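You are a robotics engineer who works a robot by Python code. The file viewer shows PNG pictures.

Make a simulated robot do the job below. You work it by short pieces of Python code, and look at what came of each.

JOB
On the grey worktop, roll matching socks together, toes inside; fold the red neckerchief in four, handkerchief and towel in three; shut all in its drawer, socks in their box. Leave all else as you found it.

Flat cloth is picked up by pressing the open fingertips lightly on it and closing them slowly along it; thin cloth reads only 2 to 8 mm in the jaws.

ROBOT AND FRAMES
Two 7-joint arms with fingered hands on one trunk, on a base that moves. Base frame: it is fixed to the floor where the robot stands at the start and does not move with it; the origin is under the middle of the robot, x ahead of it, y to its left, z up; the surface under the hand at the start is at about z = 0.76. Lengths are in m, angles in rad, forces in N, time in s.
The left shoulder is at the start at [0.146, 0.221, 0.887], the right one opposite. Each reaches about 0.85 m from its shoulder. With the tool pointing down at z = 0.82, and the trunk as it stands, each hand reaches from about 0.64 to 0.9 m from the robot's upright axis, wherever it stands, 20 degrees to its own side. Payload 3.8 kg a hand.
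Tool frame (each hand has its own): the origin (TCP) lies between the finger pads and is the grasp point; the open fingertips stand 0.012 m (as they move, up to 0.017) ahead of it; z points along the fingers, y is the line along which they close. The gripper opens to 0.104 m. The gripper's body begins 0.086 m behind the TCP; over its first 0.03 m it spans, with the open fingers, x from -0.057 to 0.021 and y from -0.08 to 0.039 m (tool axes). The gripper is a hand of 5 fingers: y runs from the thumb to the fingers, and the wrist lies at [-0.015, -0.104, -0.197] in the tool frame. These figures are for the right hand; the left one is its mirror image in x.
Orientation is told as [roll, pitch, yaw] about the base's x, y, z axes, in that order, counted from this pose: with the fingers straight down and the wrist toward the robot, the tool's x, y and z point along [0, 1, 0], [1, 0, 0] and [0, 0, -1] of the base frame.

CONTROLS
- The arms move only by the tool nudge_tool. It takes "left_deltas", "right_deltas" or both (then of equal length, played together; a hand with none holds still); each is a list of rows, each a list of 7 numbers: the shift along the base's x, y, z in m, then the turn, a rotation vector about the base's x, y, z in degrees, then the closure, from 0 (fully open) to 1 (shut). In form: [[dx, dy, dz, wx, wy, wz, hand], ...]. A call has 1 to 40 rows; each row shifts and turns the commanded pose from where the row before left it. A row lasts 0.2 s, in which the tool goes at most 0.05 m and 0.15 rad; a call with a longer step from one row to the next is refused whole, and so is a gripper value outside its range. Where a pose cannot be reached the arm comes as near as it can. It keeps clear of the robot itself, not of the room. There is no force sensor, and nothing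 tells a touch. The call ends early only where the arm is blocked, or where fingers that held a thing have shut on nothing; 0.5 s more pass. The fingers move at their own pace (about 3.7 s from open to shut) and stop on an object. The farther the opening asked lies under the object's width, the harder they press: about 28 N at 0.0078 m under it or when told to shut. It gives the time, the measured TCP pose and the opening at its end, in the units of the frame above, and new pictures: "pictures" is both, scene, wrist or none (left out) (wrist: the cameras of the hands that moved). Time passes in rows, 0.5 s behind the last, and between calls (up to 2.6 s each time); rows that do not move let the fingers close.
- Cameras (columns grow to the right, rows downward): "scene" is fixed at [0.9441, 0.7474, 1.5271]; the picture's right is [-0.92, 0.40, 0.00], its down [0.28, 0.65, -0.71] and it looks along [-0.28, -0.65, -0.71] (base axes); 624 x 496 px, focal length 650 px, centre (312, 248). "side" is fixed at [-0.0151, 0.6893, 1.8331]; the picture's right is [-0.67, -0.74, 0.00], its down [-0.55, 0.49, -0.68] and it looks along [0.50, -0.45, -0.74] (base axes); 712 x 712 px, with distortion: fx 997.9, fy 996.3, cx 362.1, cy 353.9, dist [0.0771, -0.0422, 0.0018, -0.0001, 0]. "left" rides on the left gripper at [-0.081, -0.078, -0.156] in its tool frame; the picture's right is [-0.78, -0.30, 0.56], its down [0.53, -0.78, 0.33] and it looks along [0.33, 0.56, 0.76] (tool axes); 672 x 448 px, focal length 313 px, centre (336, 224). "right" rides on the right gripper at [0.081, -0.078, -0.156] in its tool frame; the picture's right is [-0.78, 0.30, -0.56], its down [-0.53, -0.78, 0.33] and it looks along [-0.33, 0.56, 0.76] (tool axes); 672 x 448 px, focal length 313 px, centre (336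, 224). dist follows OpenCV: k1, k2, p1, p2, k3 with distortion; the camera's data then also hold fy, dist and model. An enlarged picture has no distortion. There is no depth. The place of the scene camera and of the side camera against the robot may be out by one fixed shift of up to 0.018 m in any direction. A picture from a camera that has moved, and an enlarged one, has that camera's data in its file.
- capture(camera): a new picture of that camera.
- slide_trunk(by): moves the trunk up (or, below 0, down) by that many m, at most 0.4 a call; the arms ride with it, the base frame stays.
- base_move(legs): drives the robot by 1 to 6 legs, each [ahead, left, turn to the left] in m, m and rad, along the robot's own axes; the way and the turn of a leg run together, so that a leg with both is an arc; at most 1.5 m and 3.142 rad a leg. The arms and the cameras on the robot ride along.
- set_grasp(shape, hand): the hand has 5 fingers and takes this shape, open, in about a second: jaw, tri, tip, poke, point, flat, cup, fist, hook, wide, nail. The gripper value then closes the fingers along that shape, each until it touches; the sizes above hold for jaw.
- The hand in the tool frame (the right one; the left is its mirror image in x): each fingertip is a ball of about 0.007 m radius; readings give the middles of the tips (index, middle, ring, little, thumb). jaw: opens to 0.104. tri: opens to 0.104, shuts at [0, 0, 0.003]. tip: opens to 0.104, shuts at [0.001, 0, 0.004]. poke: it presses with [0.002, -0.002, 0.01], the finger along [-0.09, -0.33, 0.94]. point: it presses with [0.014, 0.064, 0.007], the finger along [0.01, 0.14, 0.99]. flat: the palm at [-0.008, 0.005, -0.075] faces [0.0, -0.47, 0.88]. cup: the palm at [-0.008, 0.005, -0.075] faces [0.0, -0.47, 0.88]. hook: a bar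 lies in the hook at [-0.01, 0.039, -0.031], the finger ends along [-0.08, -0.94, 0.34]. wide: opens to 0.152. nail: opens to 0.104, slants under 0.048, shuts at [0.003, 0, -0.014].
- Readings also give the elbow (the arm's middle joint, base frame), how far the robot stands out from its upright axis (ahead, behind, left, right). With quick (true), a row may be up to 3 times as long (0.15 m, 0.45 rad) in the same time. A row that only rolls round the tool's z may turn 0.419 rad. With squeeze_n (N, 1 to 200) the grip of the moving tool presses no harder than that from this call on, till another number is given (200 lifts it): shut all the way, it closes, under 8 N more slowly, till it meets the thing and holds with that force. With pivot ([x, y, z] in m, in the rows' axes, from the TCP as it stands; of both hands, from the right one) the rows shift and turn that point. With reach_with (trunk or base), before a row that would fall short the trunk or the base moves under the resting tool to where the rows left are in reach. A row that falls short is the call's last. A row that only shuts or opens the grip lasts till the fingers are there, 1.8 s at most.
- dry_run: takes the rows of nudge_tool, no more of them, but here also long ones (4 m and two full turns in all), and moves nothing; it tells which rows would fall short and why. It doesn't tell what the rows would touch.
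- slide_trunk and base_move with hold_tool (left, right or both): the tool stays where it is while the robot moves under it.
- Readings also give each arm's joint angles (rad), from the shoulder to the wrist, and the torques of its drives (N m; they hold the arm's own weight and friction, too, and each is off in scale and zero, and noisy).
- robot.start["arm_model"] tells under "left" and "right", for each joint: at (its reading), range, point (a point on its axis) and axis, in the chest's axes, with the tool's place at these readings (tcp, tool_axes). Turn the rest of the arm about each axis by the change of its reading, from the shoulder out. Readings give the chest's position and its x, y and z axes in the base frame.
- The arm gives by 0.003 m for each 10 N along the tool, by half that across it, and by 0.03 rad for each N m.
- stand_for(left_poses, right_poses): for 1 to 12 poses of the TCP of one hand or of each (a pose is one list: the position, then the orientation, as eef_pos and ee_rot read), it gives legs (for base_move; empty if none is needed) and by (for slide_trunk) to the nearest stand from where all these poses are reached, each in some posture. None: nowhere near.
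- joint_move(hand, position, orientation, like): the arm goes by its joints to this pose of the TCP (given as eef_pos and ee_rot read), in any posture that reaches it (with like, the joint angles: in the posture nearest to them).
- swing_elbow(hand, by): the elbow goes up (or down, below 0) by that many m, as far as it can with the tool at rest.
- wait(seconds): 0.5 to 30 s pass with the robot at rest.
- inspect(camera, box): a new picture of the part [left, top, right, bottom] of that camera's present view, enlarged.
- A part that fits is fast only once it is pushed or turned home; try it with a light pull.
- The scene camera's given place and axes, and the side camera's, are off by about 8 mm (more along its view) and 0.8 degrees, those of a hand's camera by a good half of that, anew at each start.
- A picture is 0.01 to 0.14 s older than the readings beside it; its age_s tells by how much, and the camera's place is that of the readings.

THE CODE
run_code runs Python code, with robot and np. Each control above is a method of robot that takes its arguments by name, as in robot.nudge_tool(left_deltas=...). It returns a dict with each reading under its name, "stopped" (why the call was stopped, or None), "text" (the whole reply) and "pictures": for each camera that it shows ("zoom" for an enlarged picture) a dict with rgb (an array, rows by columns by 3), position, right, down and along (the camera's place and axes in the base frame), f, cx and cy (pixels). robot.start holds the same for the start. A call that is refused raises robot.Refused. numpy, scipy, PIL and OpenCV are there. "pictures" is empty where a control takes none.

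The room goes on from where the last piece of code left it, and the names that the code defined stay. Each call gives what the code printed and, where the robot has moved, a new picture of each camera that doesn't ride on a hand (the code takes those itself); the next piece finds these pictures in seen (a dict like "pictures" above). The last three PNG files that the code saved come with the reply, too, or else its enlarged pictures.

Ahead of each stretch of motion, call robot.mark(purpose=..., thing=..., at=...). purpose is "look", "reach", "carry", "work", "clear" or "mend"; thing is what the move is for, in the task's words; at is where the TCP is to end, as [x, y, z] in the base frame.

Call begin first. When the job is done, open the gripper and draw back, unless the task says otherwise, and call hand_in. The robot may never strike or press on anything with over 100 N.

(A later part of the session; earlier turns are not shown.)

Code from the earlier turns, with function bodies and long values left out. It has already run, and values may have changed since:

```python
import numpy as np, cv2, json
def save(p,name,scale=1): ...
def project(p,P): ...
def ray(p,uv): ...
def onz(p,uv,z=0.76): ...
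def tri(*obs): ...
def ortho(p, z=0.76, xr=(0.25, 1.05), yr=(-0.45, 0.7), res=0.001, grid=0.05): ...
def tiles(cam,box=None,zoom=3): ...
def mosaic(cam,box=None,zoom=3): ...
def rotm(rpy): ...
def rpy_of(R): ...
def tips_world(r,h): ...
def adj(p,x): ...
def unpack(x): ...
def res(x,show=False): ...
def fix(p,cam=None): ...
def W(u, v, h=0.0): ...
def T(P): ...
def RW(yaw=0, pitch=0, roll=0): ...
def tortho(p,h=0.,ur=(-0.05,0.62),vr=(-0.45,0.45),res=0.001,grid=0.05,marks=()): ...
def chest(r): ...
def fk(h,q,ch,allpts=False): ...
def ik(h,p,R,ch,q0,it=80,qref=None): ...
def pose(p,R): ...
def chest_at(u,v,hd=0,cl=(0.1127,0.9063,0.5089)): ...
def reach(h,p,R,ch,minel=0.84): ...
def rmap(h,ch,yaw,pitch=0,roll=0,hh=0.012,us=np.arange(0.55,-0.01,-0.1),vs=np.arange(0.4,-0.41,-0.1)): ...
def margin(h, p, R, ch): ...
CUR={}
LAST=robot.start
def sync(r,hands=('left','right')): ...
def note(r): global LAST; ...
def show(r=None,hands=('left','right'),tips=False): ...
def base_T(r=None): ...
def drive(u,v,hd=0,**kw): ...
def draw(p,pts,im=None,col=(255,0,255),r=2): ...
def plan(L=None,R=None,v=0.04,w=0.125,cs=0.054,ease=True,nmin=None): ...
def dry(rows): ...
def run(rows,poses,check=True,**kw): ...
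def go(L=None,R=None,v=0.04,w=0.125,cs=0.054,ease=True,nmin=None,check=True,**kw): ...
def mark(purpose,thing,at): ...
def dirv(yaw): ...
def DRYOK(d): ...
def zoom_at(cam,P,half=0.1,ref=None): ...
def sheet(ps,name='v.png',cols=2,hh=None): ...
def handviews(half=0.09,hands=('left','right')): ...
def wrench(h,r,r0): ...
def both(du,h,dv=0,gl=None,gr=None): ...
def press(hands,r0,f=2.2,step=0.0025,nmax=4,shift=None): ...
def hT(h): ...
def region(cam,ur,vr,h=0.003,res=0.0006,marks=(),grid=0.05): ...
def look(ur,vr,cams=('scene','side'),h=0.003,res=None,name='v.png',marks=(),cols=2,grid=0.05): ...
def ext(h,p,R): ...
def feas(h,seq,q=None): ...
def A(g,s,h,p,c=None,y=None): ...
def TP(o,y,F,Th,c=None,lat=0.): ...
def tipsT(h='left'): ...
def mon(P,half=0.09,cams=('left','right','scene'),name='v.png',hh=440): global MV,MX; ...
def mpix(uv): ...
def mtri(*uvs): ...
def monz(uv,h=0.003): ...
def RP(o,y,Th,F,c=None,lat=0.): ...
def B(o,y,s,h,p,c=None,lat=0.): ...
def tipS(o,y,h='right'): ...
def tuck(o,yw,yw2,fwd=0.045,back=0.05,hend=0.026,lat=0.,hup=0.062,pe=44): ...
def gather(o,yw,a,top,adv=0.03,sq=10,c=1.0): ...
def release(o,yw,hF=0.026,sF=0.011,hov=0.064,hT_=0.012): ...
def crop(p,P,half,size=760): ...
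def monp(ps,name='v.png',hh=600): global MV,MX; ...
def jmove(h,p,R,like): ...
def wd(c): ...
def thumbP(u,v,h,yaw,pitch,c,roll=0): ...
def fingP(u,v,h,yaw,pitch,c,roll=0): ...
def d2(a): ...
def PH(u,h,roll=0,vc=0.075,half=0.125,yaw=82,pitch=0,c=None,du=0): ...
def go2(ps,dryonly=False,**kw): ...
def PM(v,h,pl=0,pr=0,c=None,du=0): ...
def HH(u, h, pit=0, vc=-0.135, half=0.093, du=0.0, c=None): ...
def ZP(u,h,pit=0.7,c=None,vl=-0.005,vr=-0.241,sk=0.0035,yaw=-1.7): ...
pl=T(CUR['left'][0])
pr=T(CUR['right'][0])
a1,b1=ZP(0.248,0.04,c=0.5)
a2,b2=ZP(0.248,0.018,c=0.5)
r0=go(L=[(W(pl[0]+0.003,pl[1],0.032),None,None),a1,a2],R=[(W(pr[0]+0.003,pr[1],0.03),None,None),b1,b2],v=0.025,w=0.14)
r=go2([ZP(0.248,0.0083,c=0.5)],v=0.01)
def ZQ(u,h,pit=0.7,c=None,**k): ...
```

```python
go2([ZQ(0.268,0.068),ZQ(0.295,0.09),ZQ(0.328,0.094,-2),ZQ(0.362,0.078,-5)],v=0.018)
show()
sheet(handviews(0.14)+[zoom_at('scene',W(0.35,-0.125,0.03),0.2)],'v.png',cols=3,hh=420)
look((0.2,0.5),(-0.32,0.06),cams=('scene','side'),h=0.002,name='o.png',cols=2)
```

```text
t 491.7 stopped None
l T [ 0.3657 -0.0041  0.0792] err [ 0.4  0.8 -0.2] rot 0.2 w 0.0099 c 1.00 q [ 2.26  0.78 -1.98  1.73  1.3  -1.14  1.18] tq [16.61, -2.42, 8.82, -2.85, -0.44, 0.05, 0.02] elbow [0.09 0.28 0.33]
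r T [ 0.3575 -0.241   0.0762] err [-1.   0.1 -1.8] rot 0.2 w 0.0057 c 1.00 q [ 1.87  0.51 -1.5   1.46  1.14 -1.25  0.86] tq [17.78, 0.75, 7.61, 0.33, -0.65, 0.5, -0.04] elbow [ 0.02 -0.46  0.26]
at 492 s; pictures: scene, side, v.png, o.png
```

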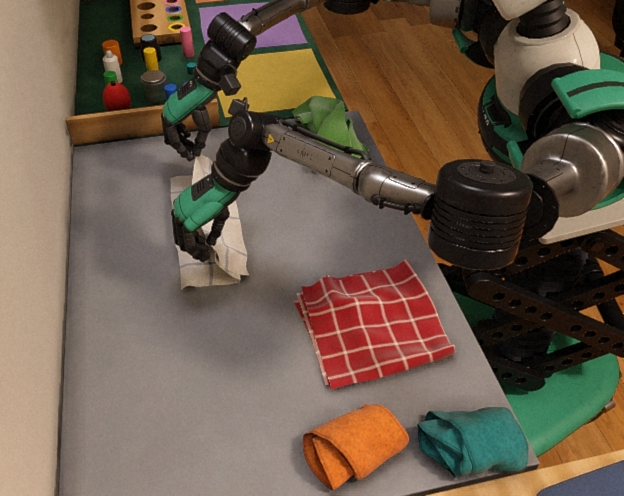

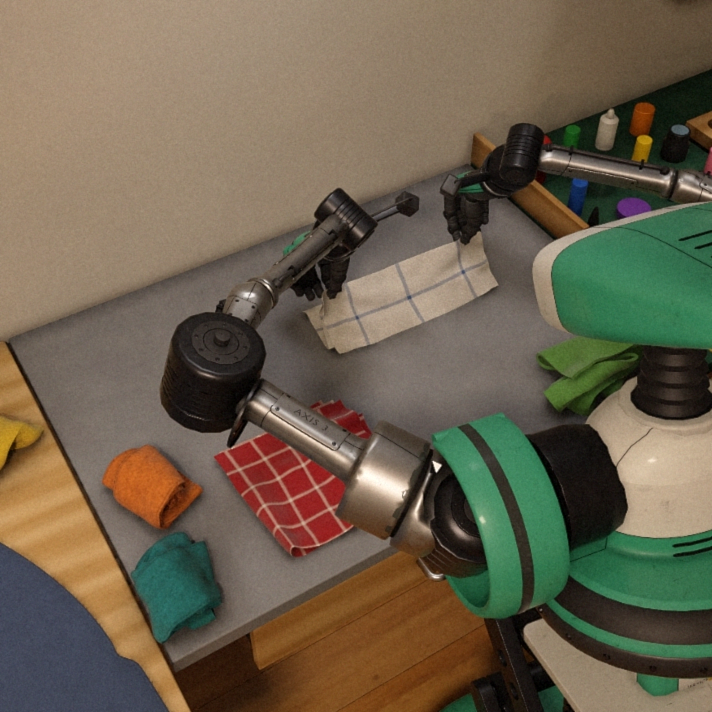

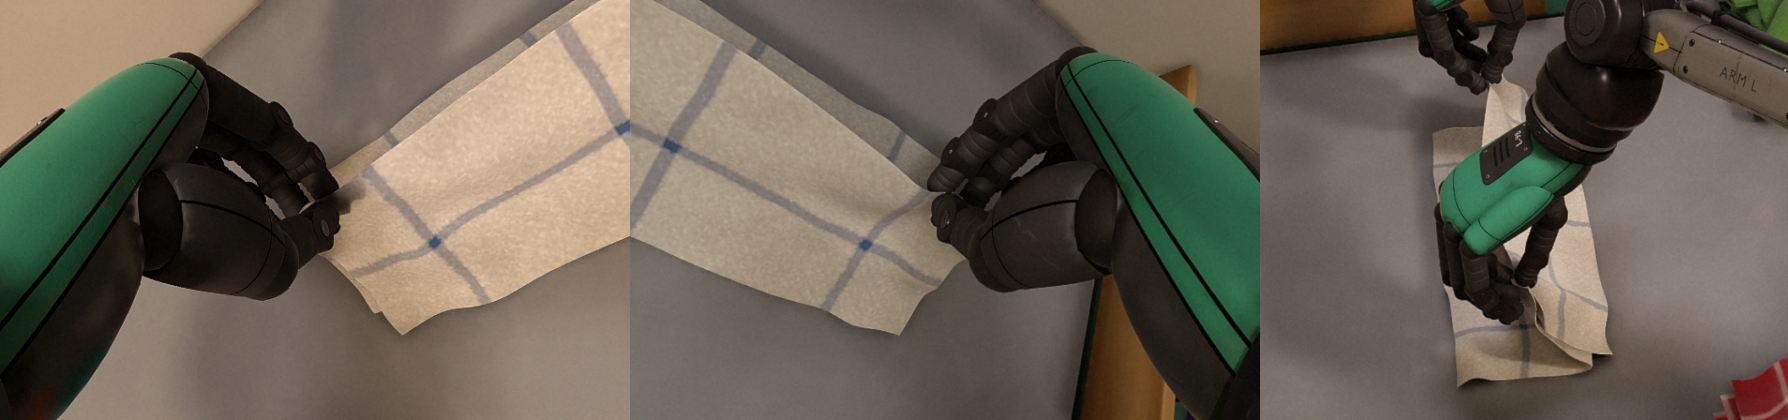

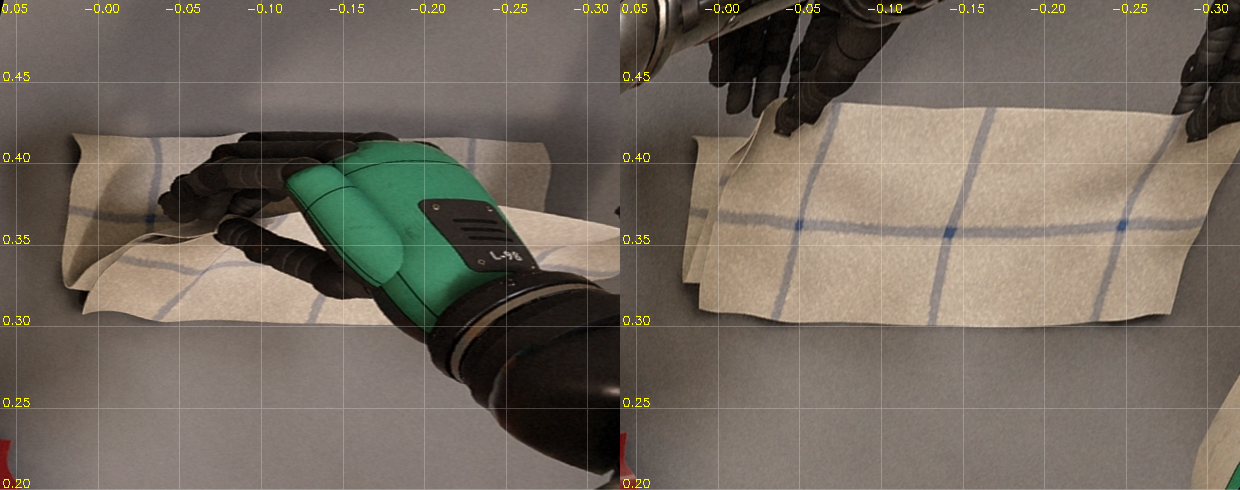

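```python
go2([ZQ(0.39,0.052,-9,vr=-0.243,vl=-0.006,sk=0.002),ZQ(0.405,0.022,-13,vr=-0.244,vl=-0.007,sk=0.002)],v=0.015)
show()
sheet(handviews(0.14)+[zoom_at('scene',W(0.37,-0.125,0.02),0.2)],'v.png',cols=3,hh=420)
look((0.25,0.48),(-0.32,0.06),cams=('scene','side'),h=0.005,name='o.png',cols=2)
```

```text
t 493.4 stopped None
l T [ 0.4067 -0.0071  0.0231] err [-0.3 -0.  -0.3] rot 0.1 w 0.0099 c 1.00 q [ 2.1   0.61 -1.98  1.37  1.47 -1.08  0.95] tq [19.28, -1.34, 7.93, -1.9, -0.4, 0.18, 0.1] elbow [0.12 0.23 0.31]
r T [ 0.4022 -0.2443  0.0205] err [-0.8 -0.2 -1.5] rot 0.3 w 0.0057 c 1.00 q [ 1.79  0.27 -1.49  0.98  1.24 -1.23  0.6 ] tq [19.86, 0.21, 5.95, 0.6, -0.43, 0.47, -0.11] elbow [ 0.05 -0.4   0.24]
at 493 s; pictures: scene, side, v.png, o.png
```

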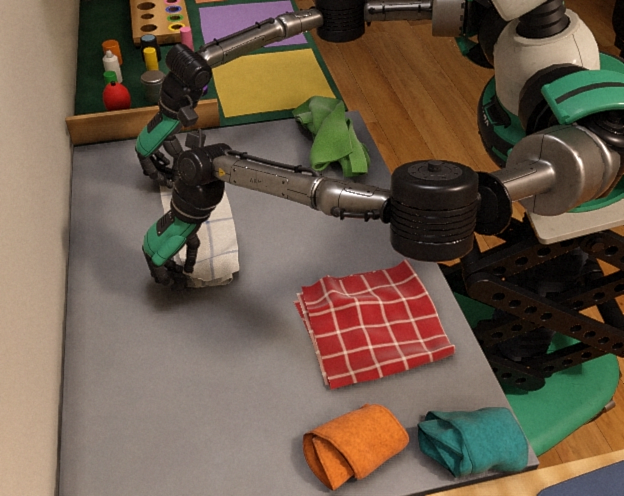

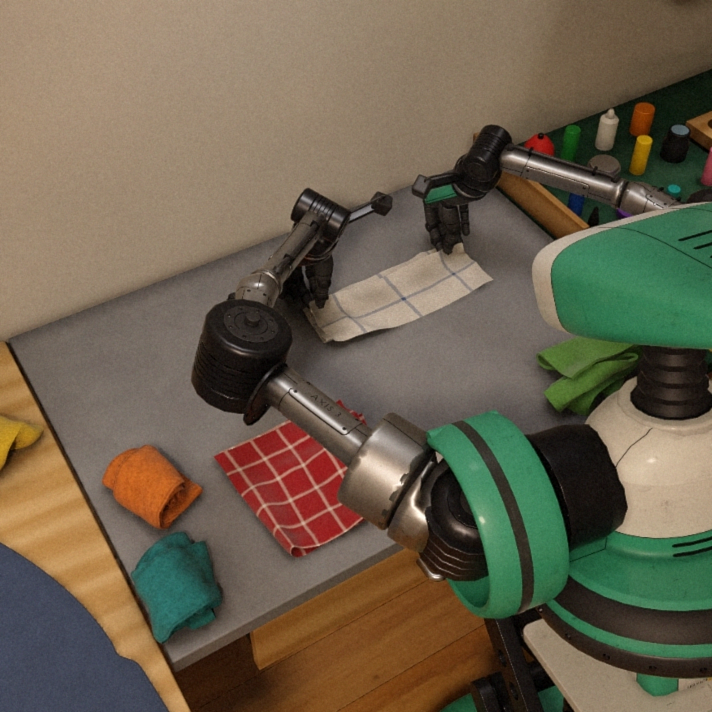

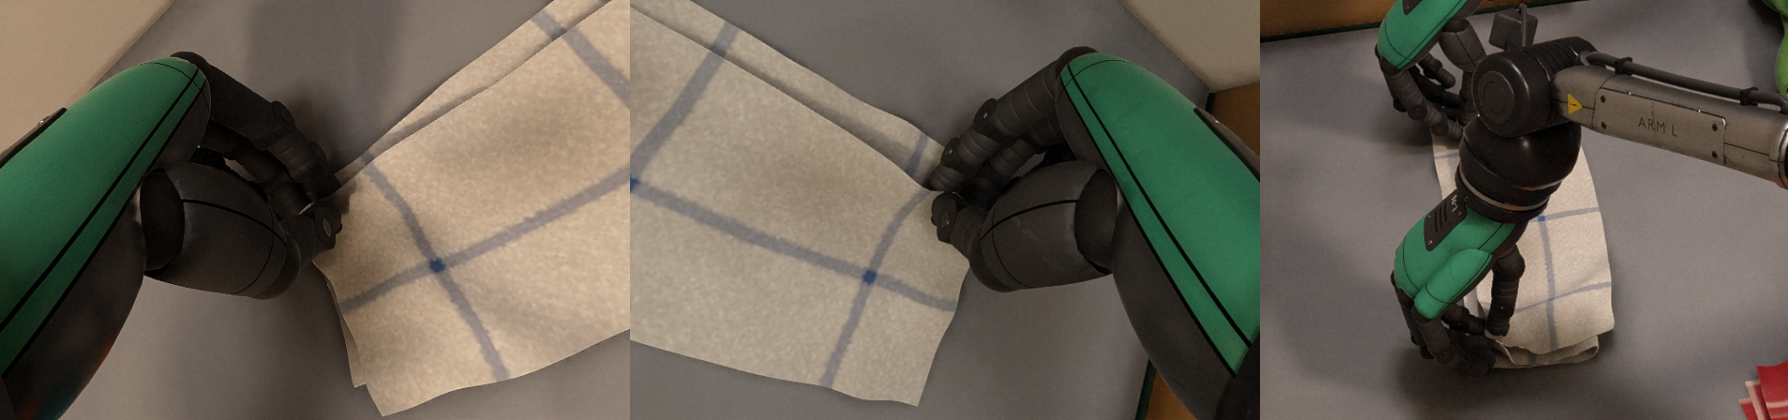

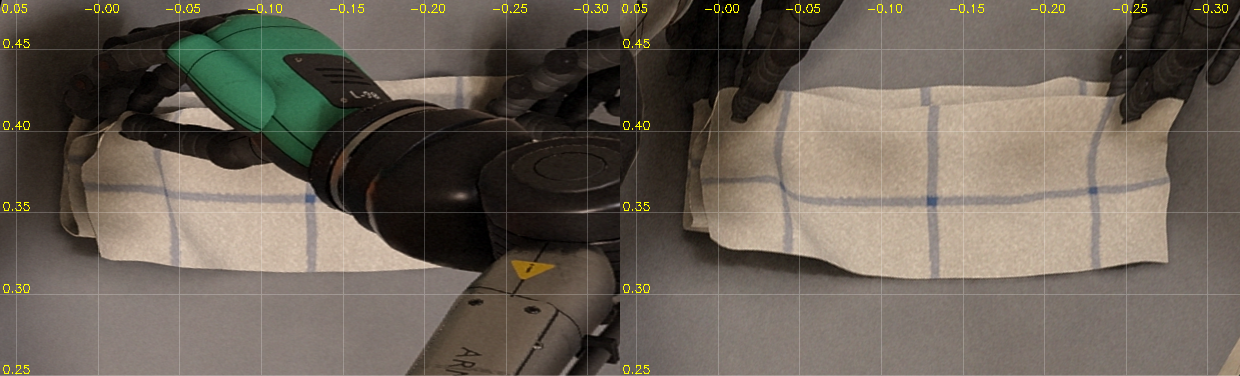

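```python
K=dict(vr=-0.240,vl=-0.003,sk=0.001)
go2([ZQ(0.409,0.021,-13,0.9,**K),ZQ(0.412,0.034,-10,0.72,**K),ZQ(0.40,0.052,-4,0.5,**K)],v=0.014,cs=0.06)
sheet(handviews(0.14)+[zoom_at('scene',W(0.37,-0.125,0.02),0.2)],'v.png',cols=3,hh=420)
look((0.25,0.48),(-0.32,0.06),cams=('scene','side'),h=0.005,name='o.png',cols=2)
sheet([zoom_at('scene',W(0.09,-0.3,0.02),0.16),zoom_at('side',W(0.09,-0.3,0.02),0.16)],'t.png',cols=2,hh=560)
```

```text
at 496 s; pictures: scene, side, v.png, o.png, t.png
```

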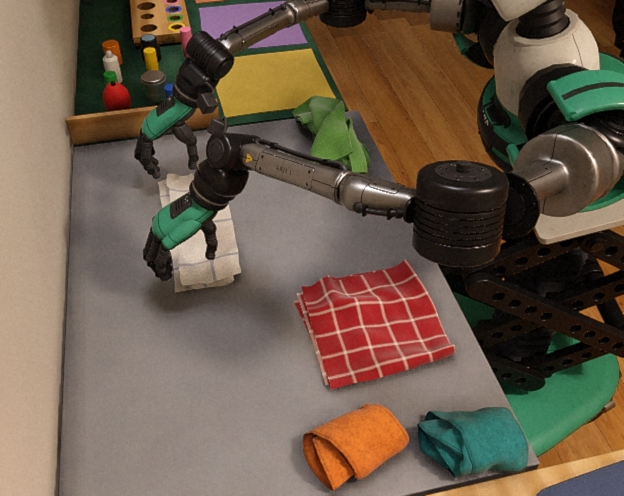

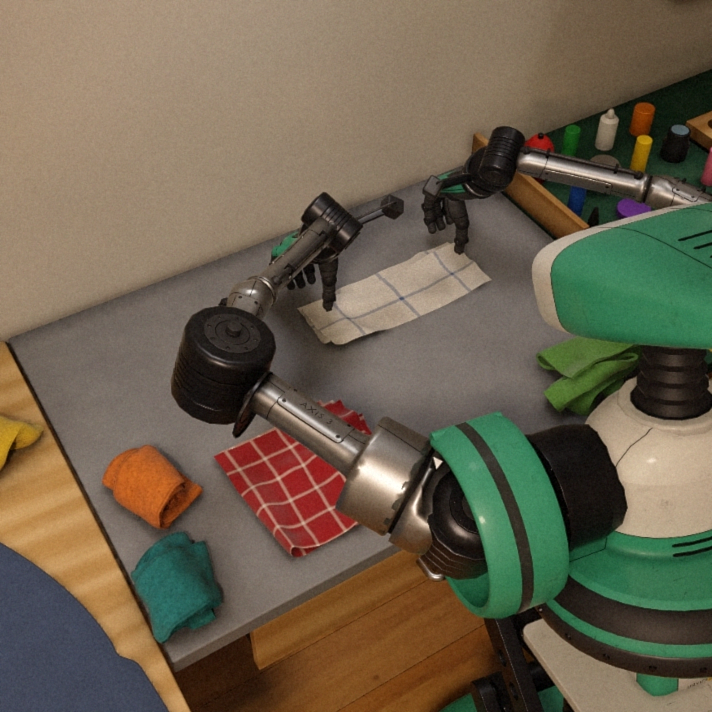

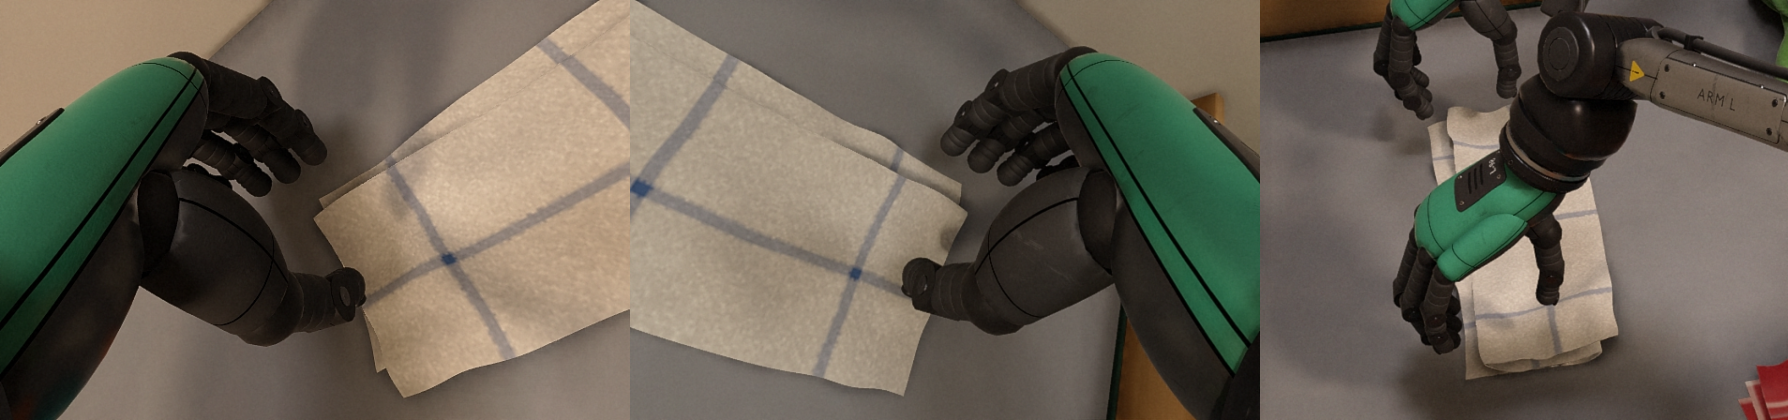

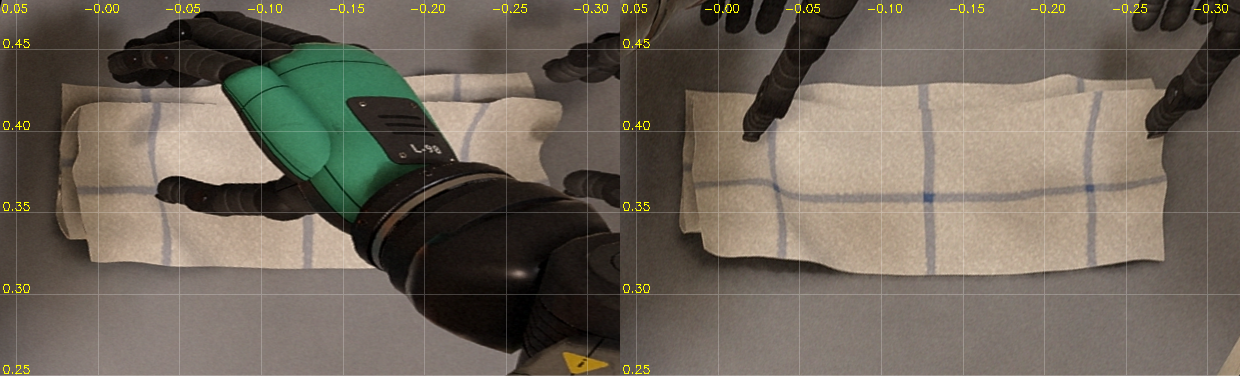

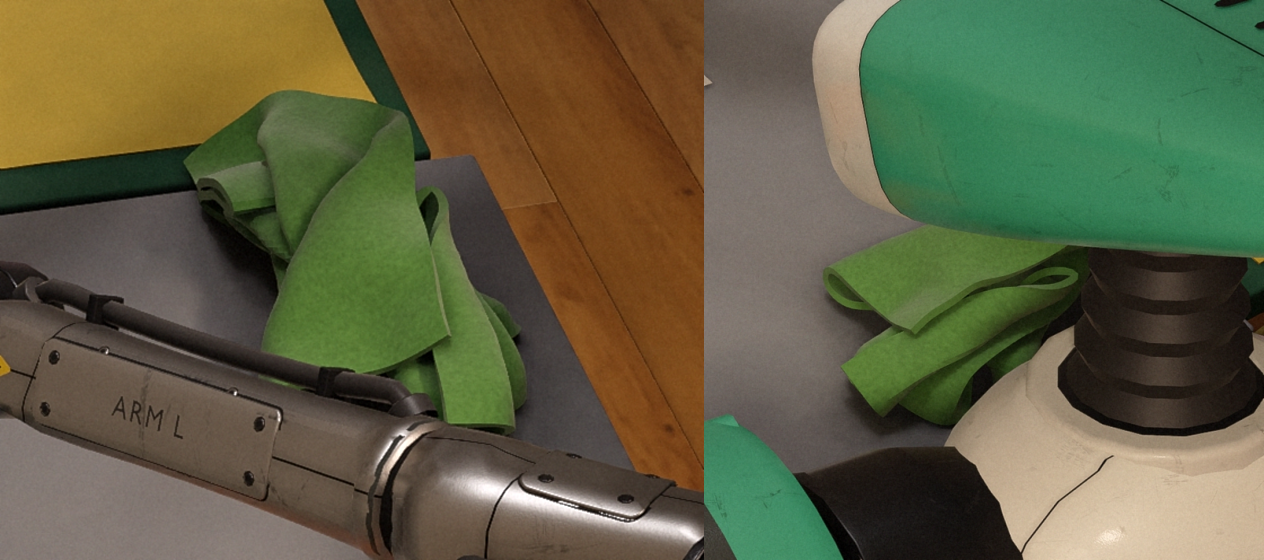

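```python
K=dict(vr=-0.238,vl=-0.012,sk=0.0)
mark('work','handkerchief: press the creases',W(0.378,-0.125,0.012))
r0=go2([ZQ(0.38,0.036,0.7,0.55,**K),ZQ(0.378,0.024,0.7,0.55,**K)],v=0.015)
r=go2([ZQ(0.378,0.0118,0.7,0.55,**K)],v=0.01)
print(wrench('left',r,r0).round(1),wrench('right',r,r0).round(1)); show()
sheet(handviews(0.14),'v.png',cols=2,hh=420)
```

```text
[0.5 0.6 2.7] [ 0.9 -0.2  3.6]
t 498.0 stopped None
l T [ 0.3778 -0.0113  0.0145] err [-0.1  0.8  1.3] rot 0.3 w 0.0467 c 0.55 q [ 2.15  0.75 -2.05  1.74  1.04 -1.02  1.36] tq [15.67, -1.99, 7.33, -1.72, -0.4, 0.04, 0.12] elbow [0.1  0.27 0.31]
r T [ 0.3776 -0.2382  0.0127] err [-0.4 -0.1  0.9] rot 0.2 w 0.0464 c 0.55 q [ 1.76  0.5  -1.56  1.45  0.95 -1.08  0.96] tq [16.13, 0.36, 6.13, 0.38, -0.21, 0.11, -0.16] elbow [ 0.02 -0.46  0.23]
at 498 s; pictures: scene, side, v.png
```

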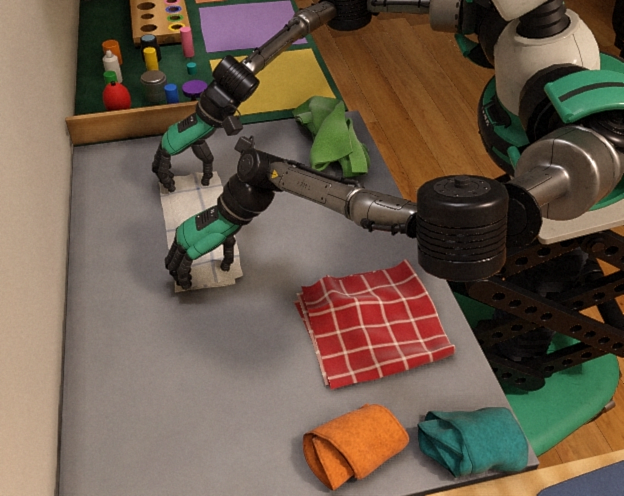

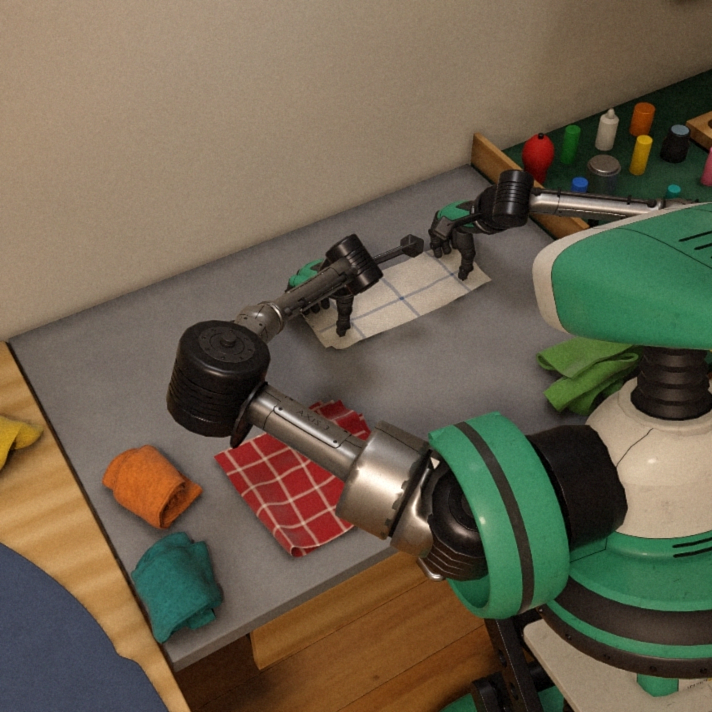

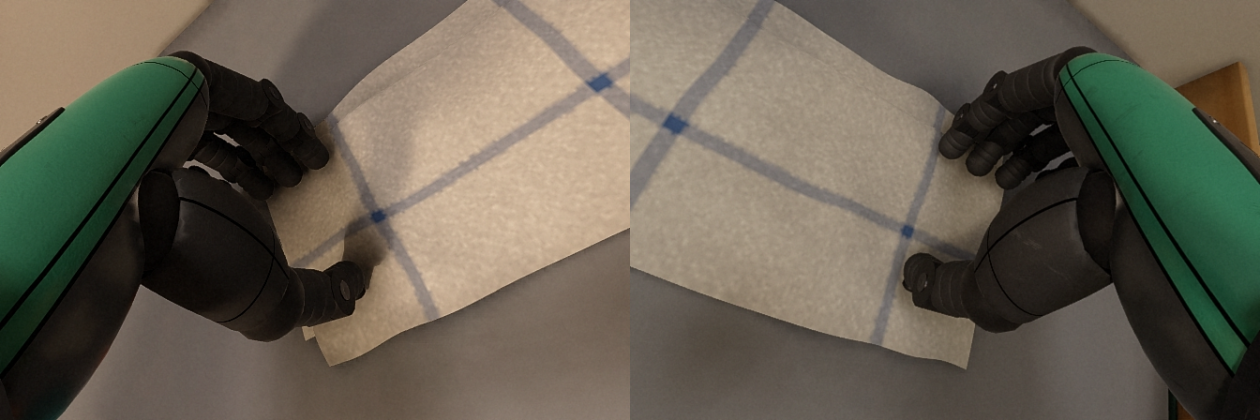

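```python
mark('carry','handkerchief (aside)',W(0.38,0.285,0.012))
go(L=[(W(0.378,-0.011,0.0122),None,None),(W(0.379,0.10,0.012),None,None),(W(0.38,0.285,0.012),RW(-1,0.7,0),None)],
   R=[(W(0.376,-0.24,0.04),None,None),(W(0.30,-0.28,0.10),RW(35,0,0),0.5),(W(0.16,-0.31,0.135),RW(80,0,0),0.45)],v=0.035,w=0.14)
show()
sheet([zoom_at('right',W(0.09,-0.3,0.02),0.17),zoom_at('scene',W(0.09,-0.3,0.02),0.17),zoom_at('side',W(0.09,-0.3,0.02),0.17)],'t.png',cols=3,hh=460)
look((0.27,0.5),(-0.05,0.38),cams=('scene','side'),h=0.005,name='o.png',cols=2)
```

```text
t 501.1 stopped None
l T [0.3794 0.2836 0.013 ] err [-0.8 -1.2  1. ] rot 0.3 w 0.0475 c 0.55 q [ 2.22  1.42 -2.1   1.67  1.28 -0.79  0.55] tq [10.04, -4.0, 6.87, -1.53, -0.36, 0.05, 0.11] elbow [-0.03  0.4   0.27]
r T [ 0.1589 -0.3107  0.1337] err [-1.3 -0.5 -1.3] rot 0.2 w 0.0566 c 0.45 q [ 1.77  1.12 -1.24  1.91  2.05 -1.35 -0.78] tq [13.32, 0.51, 7.07, -0.46, 0.43, 0.42, -0.05] elbow [-0.12 -0.57  0.25]
at 501 s; pictures: scene, side, t.png, o.png
```

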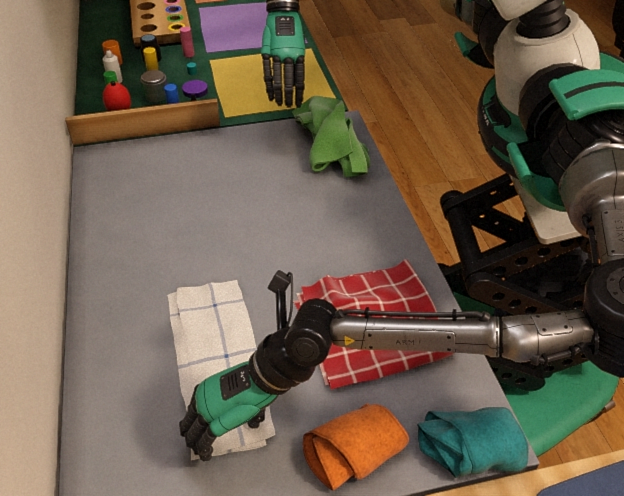

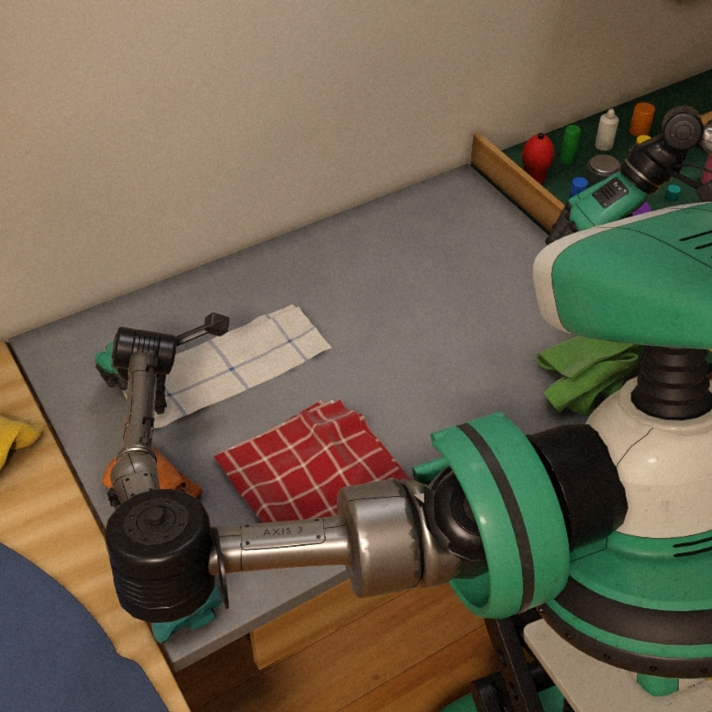

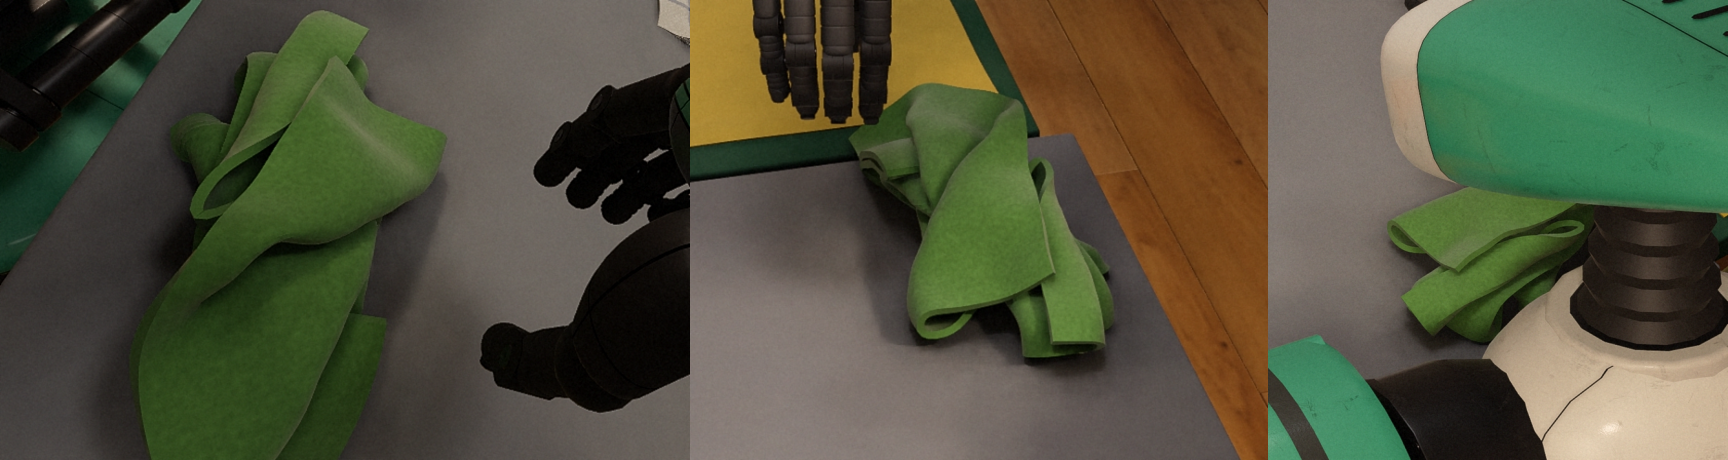

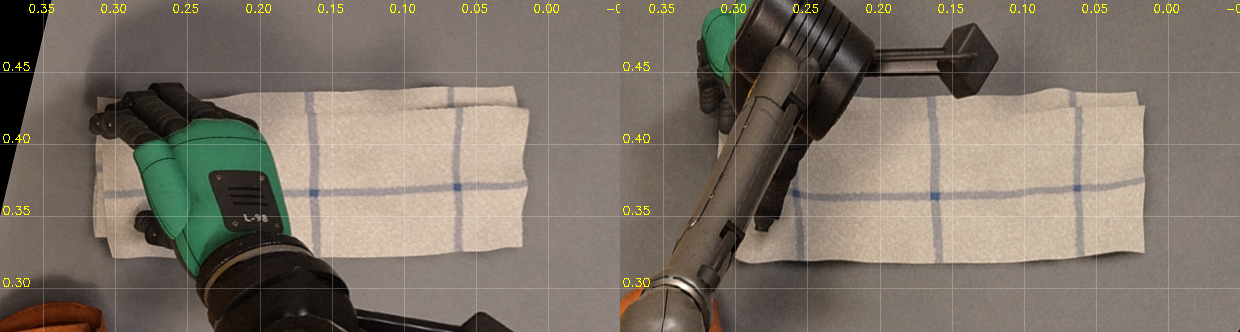

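```python
mon(W(0.09,-0.27,0.03),0.11,cams=('right','scene','side'),name='v.png',hh=460)
p=robot.capture(camera='right')['pictures']['right']; save(p['rgb'],'r.png')
sheet([zoom_at('scene',W(0.11,-0.40,0.02),0.08),zoom_at('left',W(0.09,-0.3,0.02),0.2)],'t.png',cols=2,hh=500)
```

```text
Traceback (most recent call last):
  File "code170", line 3, in <module>
    sheet([zoom_at('scene',W(0.11,-0.40,0.02),0.08),zoom_at('left',W(0.09,-0.3,0.02),0.2)],'t.png',cols=2,hh=500)
                                                    ~~~~~~~^^^^^^^^^^^^^^^^^^^^^^^^^^^^^^
  File "code14", line 9, in zoom_at
    z=robot.inspect(camera=cam,box=[int(x-sx),int(y-sy),int(x+sx),int(y+sy)])['pictures']['zoom']
      ~~~~~~~~~~~~~^^^^^^^^^^^^^^^^^^^^^^^^^^^^^^^^^^^^^^^^^^^^^^^^^^^^^^^^^^
Refused: 597 is not a number from 0 to 448
at 501 s; pictures: v.png, r.png
```

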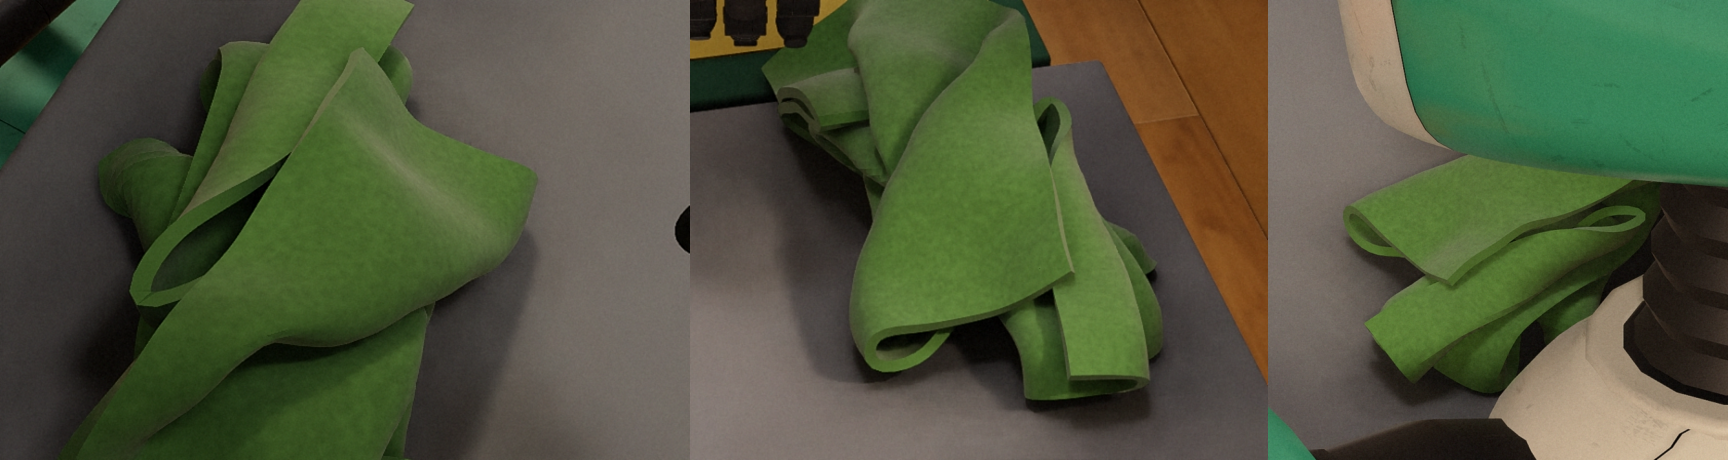

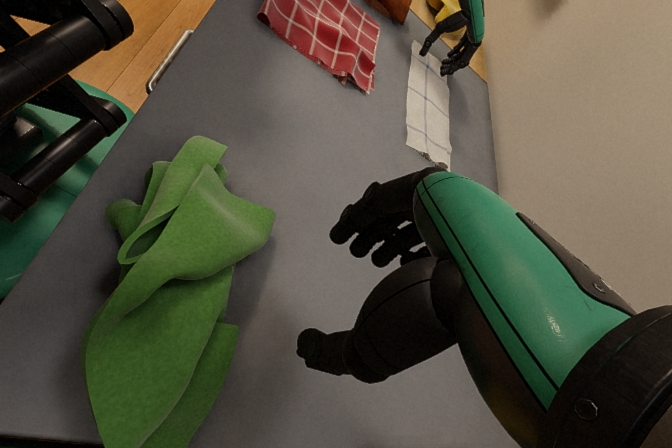

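```python
for nm,pts in [('K',[(360,48),(1074,272),(1452,280)]),('loop',[(535,175),(870,340),(1345,210)]),('band L far',[(413,8),(1070,378),(1368,322)]),('band near',[(1148,380),(1413,378)]),('tube',[(135,298),(1052,98),(1643,212)])]:
    X,e=mtri(*pts); print(nm,X.round(4),np.round(e,4))
sheet([zoom_at('scene',W(0.11,-0.40,0.02),0.08)],'t.png',cols=1,hh=500)
```

```text
K [ 0.069  -0.2172  0.047 ] [0.0017 0.0011 0.002 ]
loop [ 0.1445 -0.2201  0.025 ] [0.0005 0.0007 0.001 ]
band L far [ 0.08   -0.1798  0.0287] [0.0013 0.0013 0.002 ]
band near [ 0.0484 -0.1852  0.0167] [0.0005 0.0005]
tube [ 0.0493 -0.3159  0.0552] [0.0005 0.0008 0.0008]
at 501 s; pictures: t.png
```

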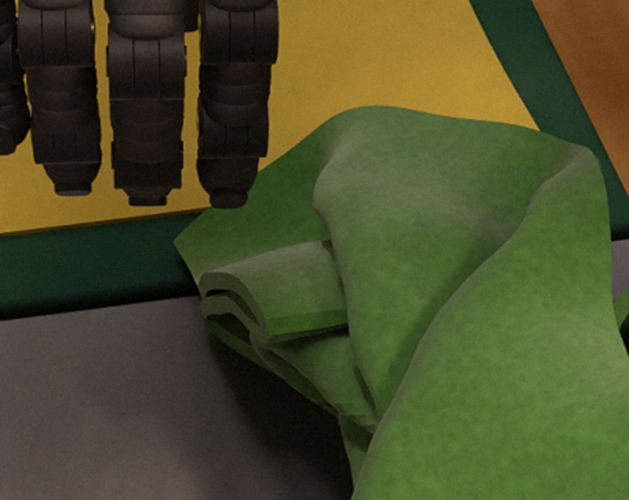

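```python
def curve3(A,B,n=60):
    B=np.array(B,float); t=np.linspace(0,len(B)-1,n); Bs=np.stack([np.interp(t,np.arange(len(B)),B[:,i]) for i in (0,1)],1)
    for a in A:
        res=[mtri(a,tuple(b)) for b in Bs]; k=int(np.argmin([max(r[1]) for r in res])); print(a,res[k][0].round(4),round(max(res[k][1]),4),k)
print('short hem'); curve3([(362,50),(380,75),(395,100),(412,120),(450,140),(500,160)],[(1072,270),(1040,288),(1000,306),(950,318),(900,326),(872,335)])
print('short hem, side'); curve3([(1072,270),(1040,288),(1000,306),(950,318),(900,326)],[(1452,278),(1430,265),(1400,243),(1375,222),(1350,207)])
print('long hem'); curve3([(1450,277),(1475,260),(1510,238),(1550,215),(1600,197)],[(1072,270),(1063,230),(1055,185),(1042,140),(1032,110),(1030,60)])
print('band edge'); curve3([(413,8),(398,30),(380,58)],[(1070,378),(1063,340),(1053,292)])
print('dome'); print(mtri((412,70),(1025,392)),mtri((405,55),(1030,398)))
print(base_T(LAST))
```

```text
short hem
(362, 50) [ 0.071  -0.2162  0.0469] 0.0002 1
(380, 75) [ 0.0794 -0.2182  0.0407] 0.0002 10
(395, 100) [ 0.0871 -0.2212  0.035 ] 0.0003 17
(412, 120) [ 0.0954 -0.2231  0.0303] 0.0 24
(450, 140) [ 0.1101 -0.2231  0.0286] 0.0001 33
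(500, 160) [ 0.1296 -0.2221  0.0286] 0.0 45
short hem, side
(1072, 270) [ 0.0691 -0.2197  0.0457] 0.0008 0
(1040, 288) [ 0.0779 -0.2299  0.0314] 0.0007 0
(1000, 306) [ 0.0897 -0.2403  0.0168] 0.0 3
(950, 318) [ 0.1116 -0.2314  0.0216] 0.0 27
(900, 326) [ 0.1327 -0.2241  0.0271] 0.0 49
long hem
(1450, 277) [ 0.0695 -0.2187  0.0474] 0.0003 1
(1475, 260) [ 0.0687 -0.232   0.0527] 0.0001 11
(1510, 238) [ 0.0669 -0.2501  0.0589] 0.0001 22
(1550, 215) [ 0.0655 -0.2721  0.0639] 0.0003 34
(1600, 197) [ 0.0625 -0.3001  0.0628] 0.0001 48
band edge
(413, 8) [ 0.0808 -0.1807  0.0318] 0.0 9
(398, 30) [ 0.0791 -0.1946  0.0349] 0.0 32
(380, 58) [ 0.0774 -0.2107  0.0383] 0.0 53
dome
(array([ 0.0915, -0.1933,  0.0124]), [0.0012, 0.0012]) (array([ 0.0888, -0.1891,  0.0125]), [0.003, 0.003])
(array([-0.2859, -0.0677]), np.float64(-9.803522829578812))
at 501 s; pictures: none, as the robot has not moved
```

```python
pathL=[(W(0.378,0.283,0.04),None,None),(W(0.26,0.10,0.10),RW(-45,10,0),0.62),thumbP(0.09,-0.11,0.05,-85,30,0.66),thumbP(0.066,-0.160,0.018,-92,37,0.66)]
rows,poses=plan(pathL,None,0.04,0.14); d=dry(rows); print(len(rows['left']),DRYOK(d)); print(d['text'][:900])
```

```text
17 True
every row is in reach
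left fingertips at the last pose, as now bent (base frame): [[0.474, -0.127, 0.809], [0.49, -0.131, 0.81], [0.507, -0.133, 0.812], [0.523, -0.13, 0.824], [0.49, -0.08, 0.774]]
at 501 s; pictures: scene, side
```

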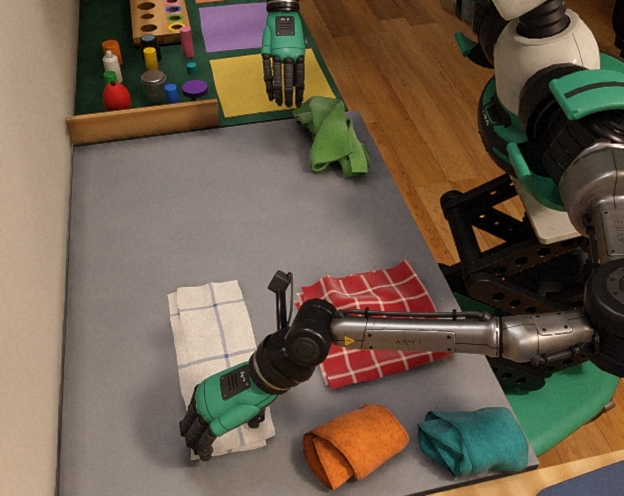

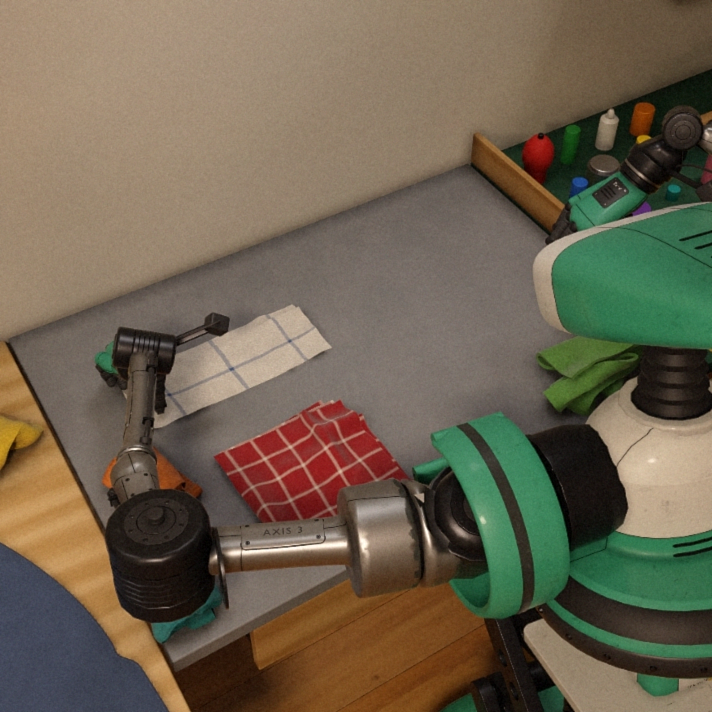

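```python
ps,Rs,cc=poses['left']
feas('left',[(i,ps[i],Rs[i]) for i in range(0,len(ps),1)][::2]+[('end',ps[-1],Rs[-1])])
```

```text
0 e 0.0000 margin 0.47 [ 2.22  1.42 -2.1   1.67  1.27 -0.79  0.55] elb [-0.03  0.4   0.27] wr [0.27 0.3  0.21]
2 e 0.0001 margin 0.52 [ 2.29  1.47 -2.05  1.72  1.36 -0.85  0.39] elb [-0.05  0.41  0.27] wr [0.26 0.3  0.25]
4 e 0.0003 margin 0.55 [ 2.34  1.56 -2.01  1.9   1.48 -0.86  0.19] elb [-0.07  0.41  0.26] wr [0.23 0.28 0.27]
6 e 0.0002 margin 0.41 [ 2.36  1.6  -1.99  2.11  1.55 -0.84  0.08] elb [-0.08  0.42  0.26] wr [0.19 0.23 0.28]
8 e 0.0001 margin 0.26 [ 2.35  1.6  -2.    2.25  1.62 -0.76 -0.03] elb [-0.08  0.42  0.26] wr [0.16 0.2  0.27]
10 e 0.0001 margin 0.14 [ 2.32  1.57 -2.04  2.37  1.67 -0.61 -0.11] elb [-0.07  0.42  0.26] wr [0.13 0.16 0.25]
12 e 0.0002 margin 0.05 [ 2.26  1.48 -2.09  2.46  1.68 -0.43 -0.19] elb [-0.05  0.41  0.27] wr [0.11 0.12 0.23]
14 e 0.0002 margin 0.04 [ 2.19  1.28 -2.14  2.48  1.65 -0.21 -0.24] elb [-0.    0.38  0.28] wr [0.09 0.08 0.2 ]
16 e 0.0003 margin 0.12 [ 2.13  1.   -2.25  2.4   1.42  0.1  -0.1 ] elb [0.06 0.33 0.29] wr [0.09 0.03 0.15]
end e 0.0001 margin 0.16 [ 2.07  0.93 -2.24  2.35  1.4   0.17 -0.12] elb [0.08 0.32 0.28] wr [0.09 0.02 0.13]
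at 501 s; pictures: none, as the robot has not moved
```

```python
mark('reach','towel corner',thumbP(0.066,-0.197,0.022,-92,37,1.0)[0])
pathL=[(W(0.378,0.283,0.04),None,None),(W(0.27,0.08,0.10),RW(-45,10,0),0.62),thumbP(0.10,-0.12,0.05,-85,30,0.66),thumbP(0.066,-0.163,0.018,-92,37,0.66)]
go(L=pathL,v=0.04,w=0.14,squeeze_n=14)
show(); print(tipsT('left').round(4))
mon(W(0.068,-0.185,0.025),0.07,cams=('left','right','scene'),name='v.png',hh=440)
```

```text
t 505.1 stopped None
l T [ 0.0649 -0.1806  0.0363] err [-0.2  1.1  0.4] rot 0.2 w 0.0365 c 0.66 q [ 1.61  1.04 -1.78  2.35  1.87 -0.09 -0.72] tq [11.02, -0.29, 6.55, 1.08, -0.01, 0.85, 0.09] elbow [0.05 0.34 0.21]
r T [ 0.1591 -0.3105  0.1339] err [-1.  -0.3 -1.1] rot 0.3 w 0.0566 c 0.45 q [ 1.77  1.12 -1.24  1.91  2.05 -1.35 -0.78] tq [12.35, 0.86, 7.07, -0.64, 0.39, 0.6, -0.12] elbow [-0.12 -0.57  0.25]
[[ 0.0577 -0.2036  0.0476]
 [ 0.0753 -0.2038  0.0478]
 [ 0.0921 -0.2018  0.0505]
 [ 0.1072 -0.1968  0.0625]
 [ 0.0655 -0.1615  0.0179]]
at 505 s; pictures: scene, side, v.png
```

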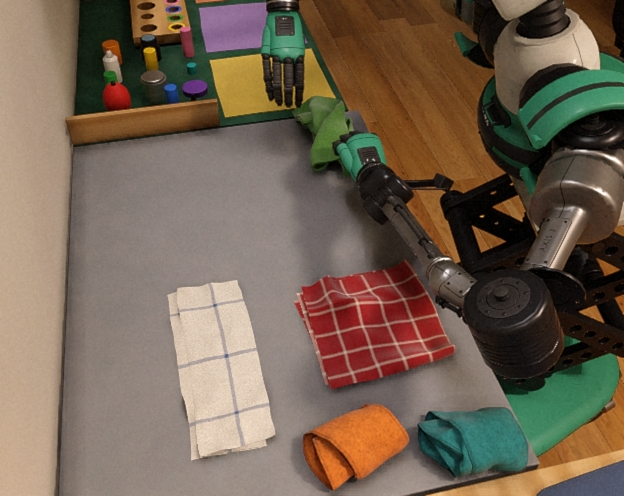

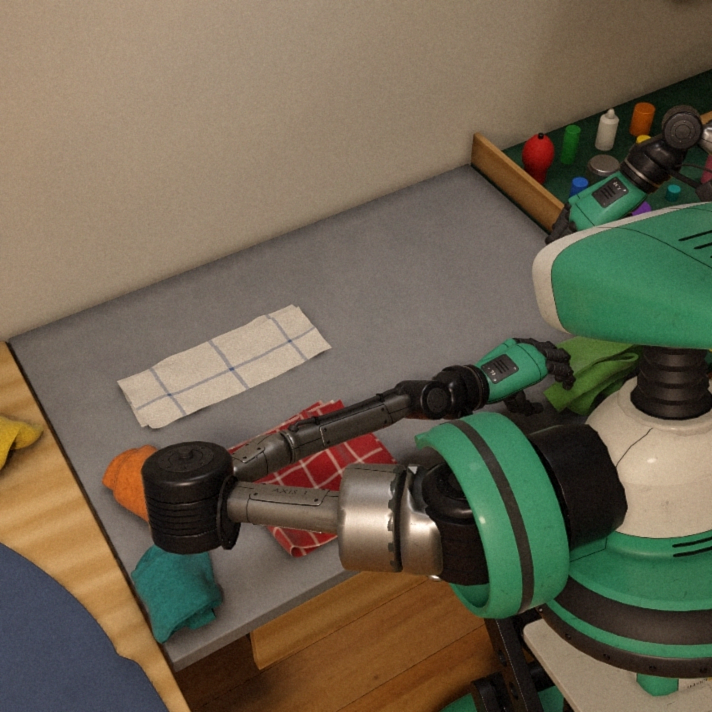

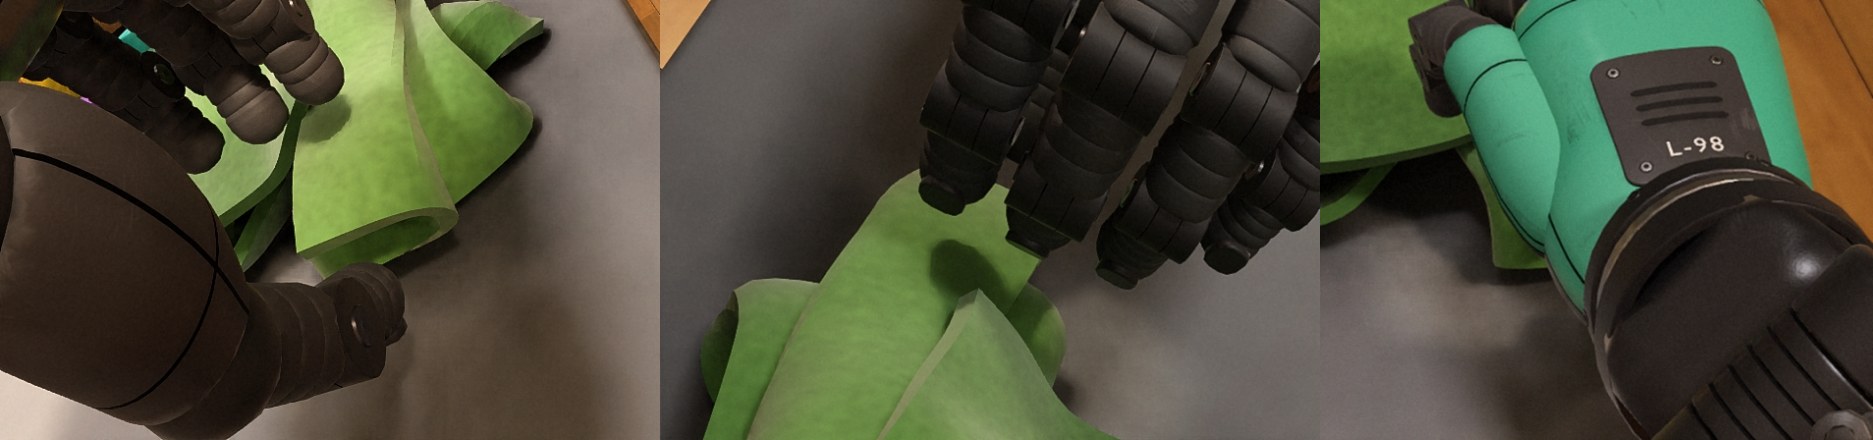

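```python
def onv(uv,v):
    a=monz(uv,0.0); b=monz(uv,0.05); t=(v-a[1])/(b[1]-a[1]); return (a+t*(b-a)).round(4)
for nm,uv,v in [('K2 top',(296,252),-0.1805),('top, upper face',(370,220),-0.182),('top, under',(372,229),-0.182),('lower, upper face',(392,255),-0.184),('lower, under',(397,263),-0.184),('apex',(457,215),-0.185),('lower2',(350,272),-0.186)]:
    print(nm,onv(uv,v))
```

```text
K2 top [ 0.0767 -0.1805  0.0257]
top, upper face [ 0.0599 -0.182   0.0221]
top, under [ 0.0609 -0.182   0.0201]
lower, upper face [ 0.0625 -0.184   0.0112]
lower, under [ 0.0628 -0.184   0.0089]
apex [ 0.0458 -0.185   0.0108]
lower2 [ 0.0735 -0.186   0.0117]
at 505 s; pictures: none, as the robot has not moved
```

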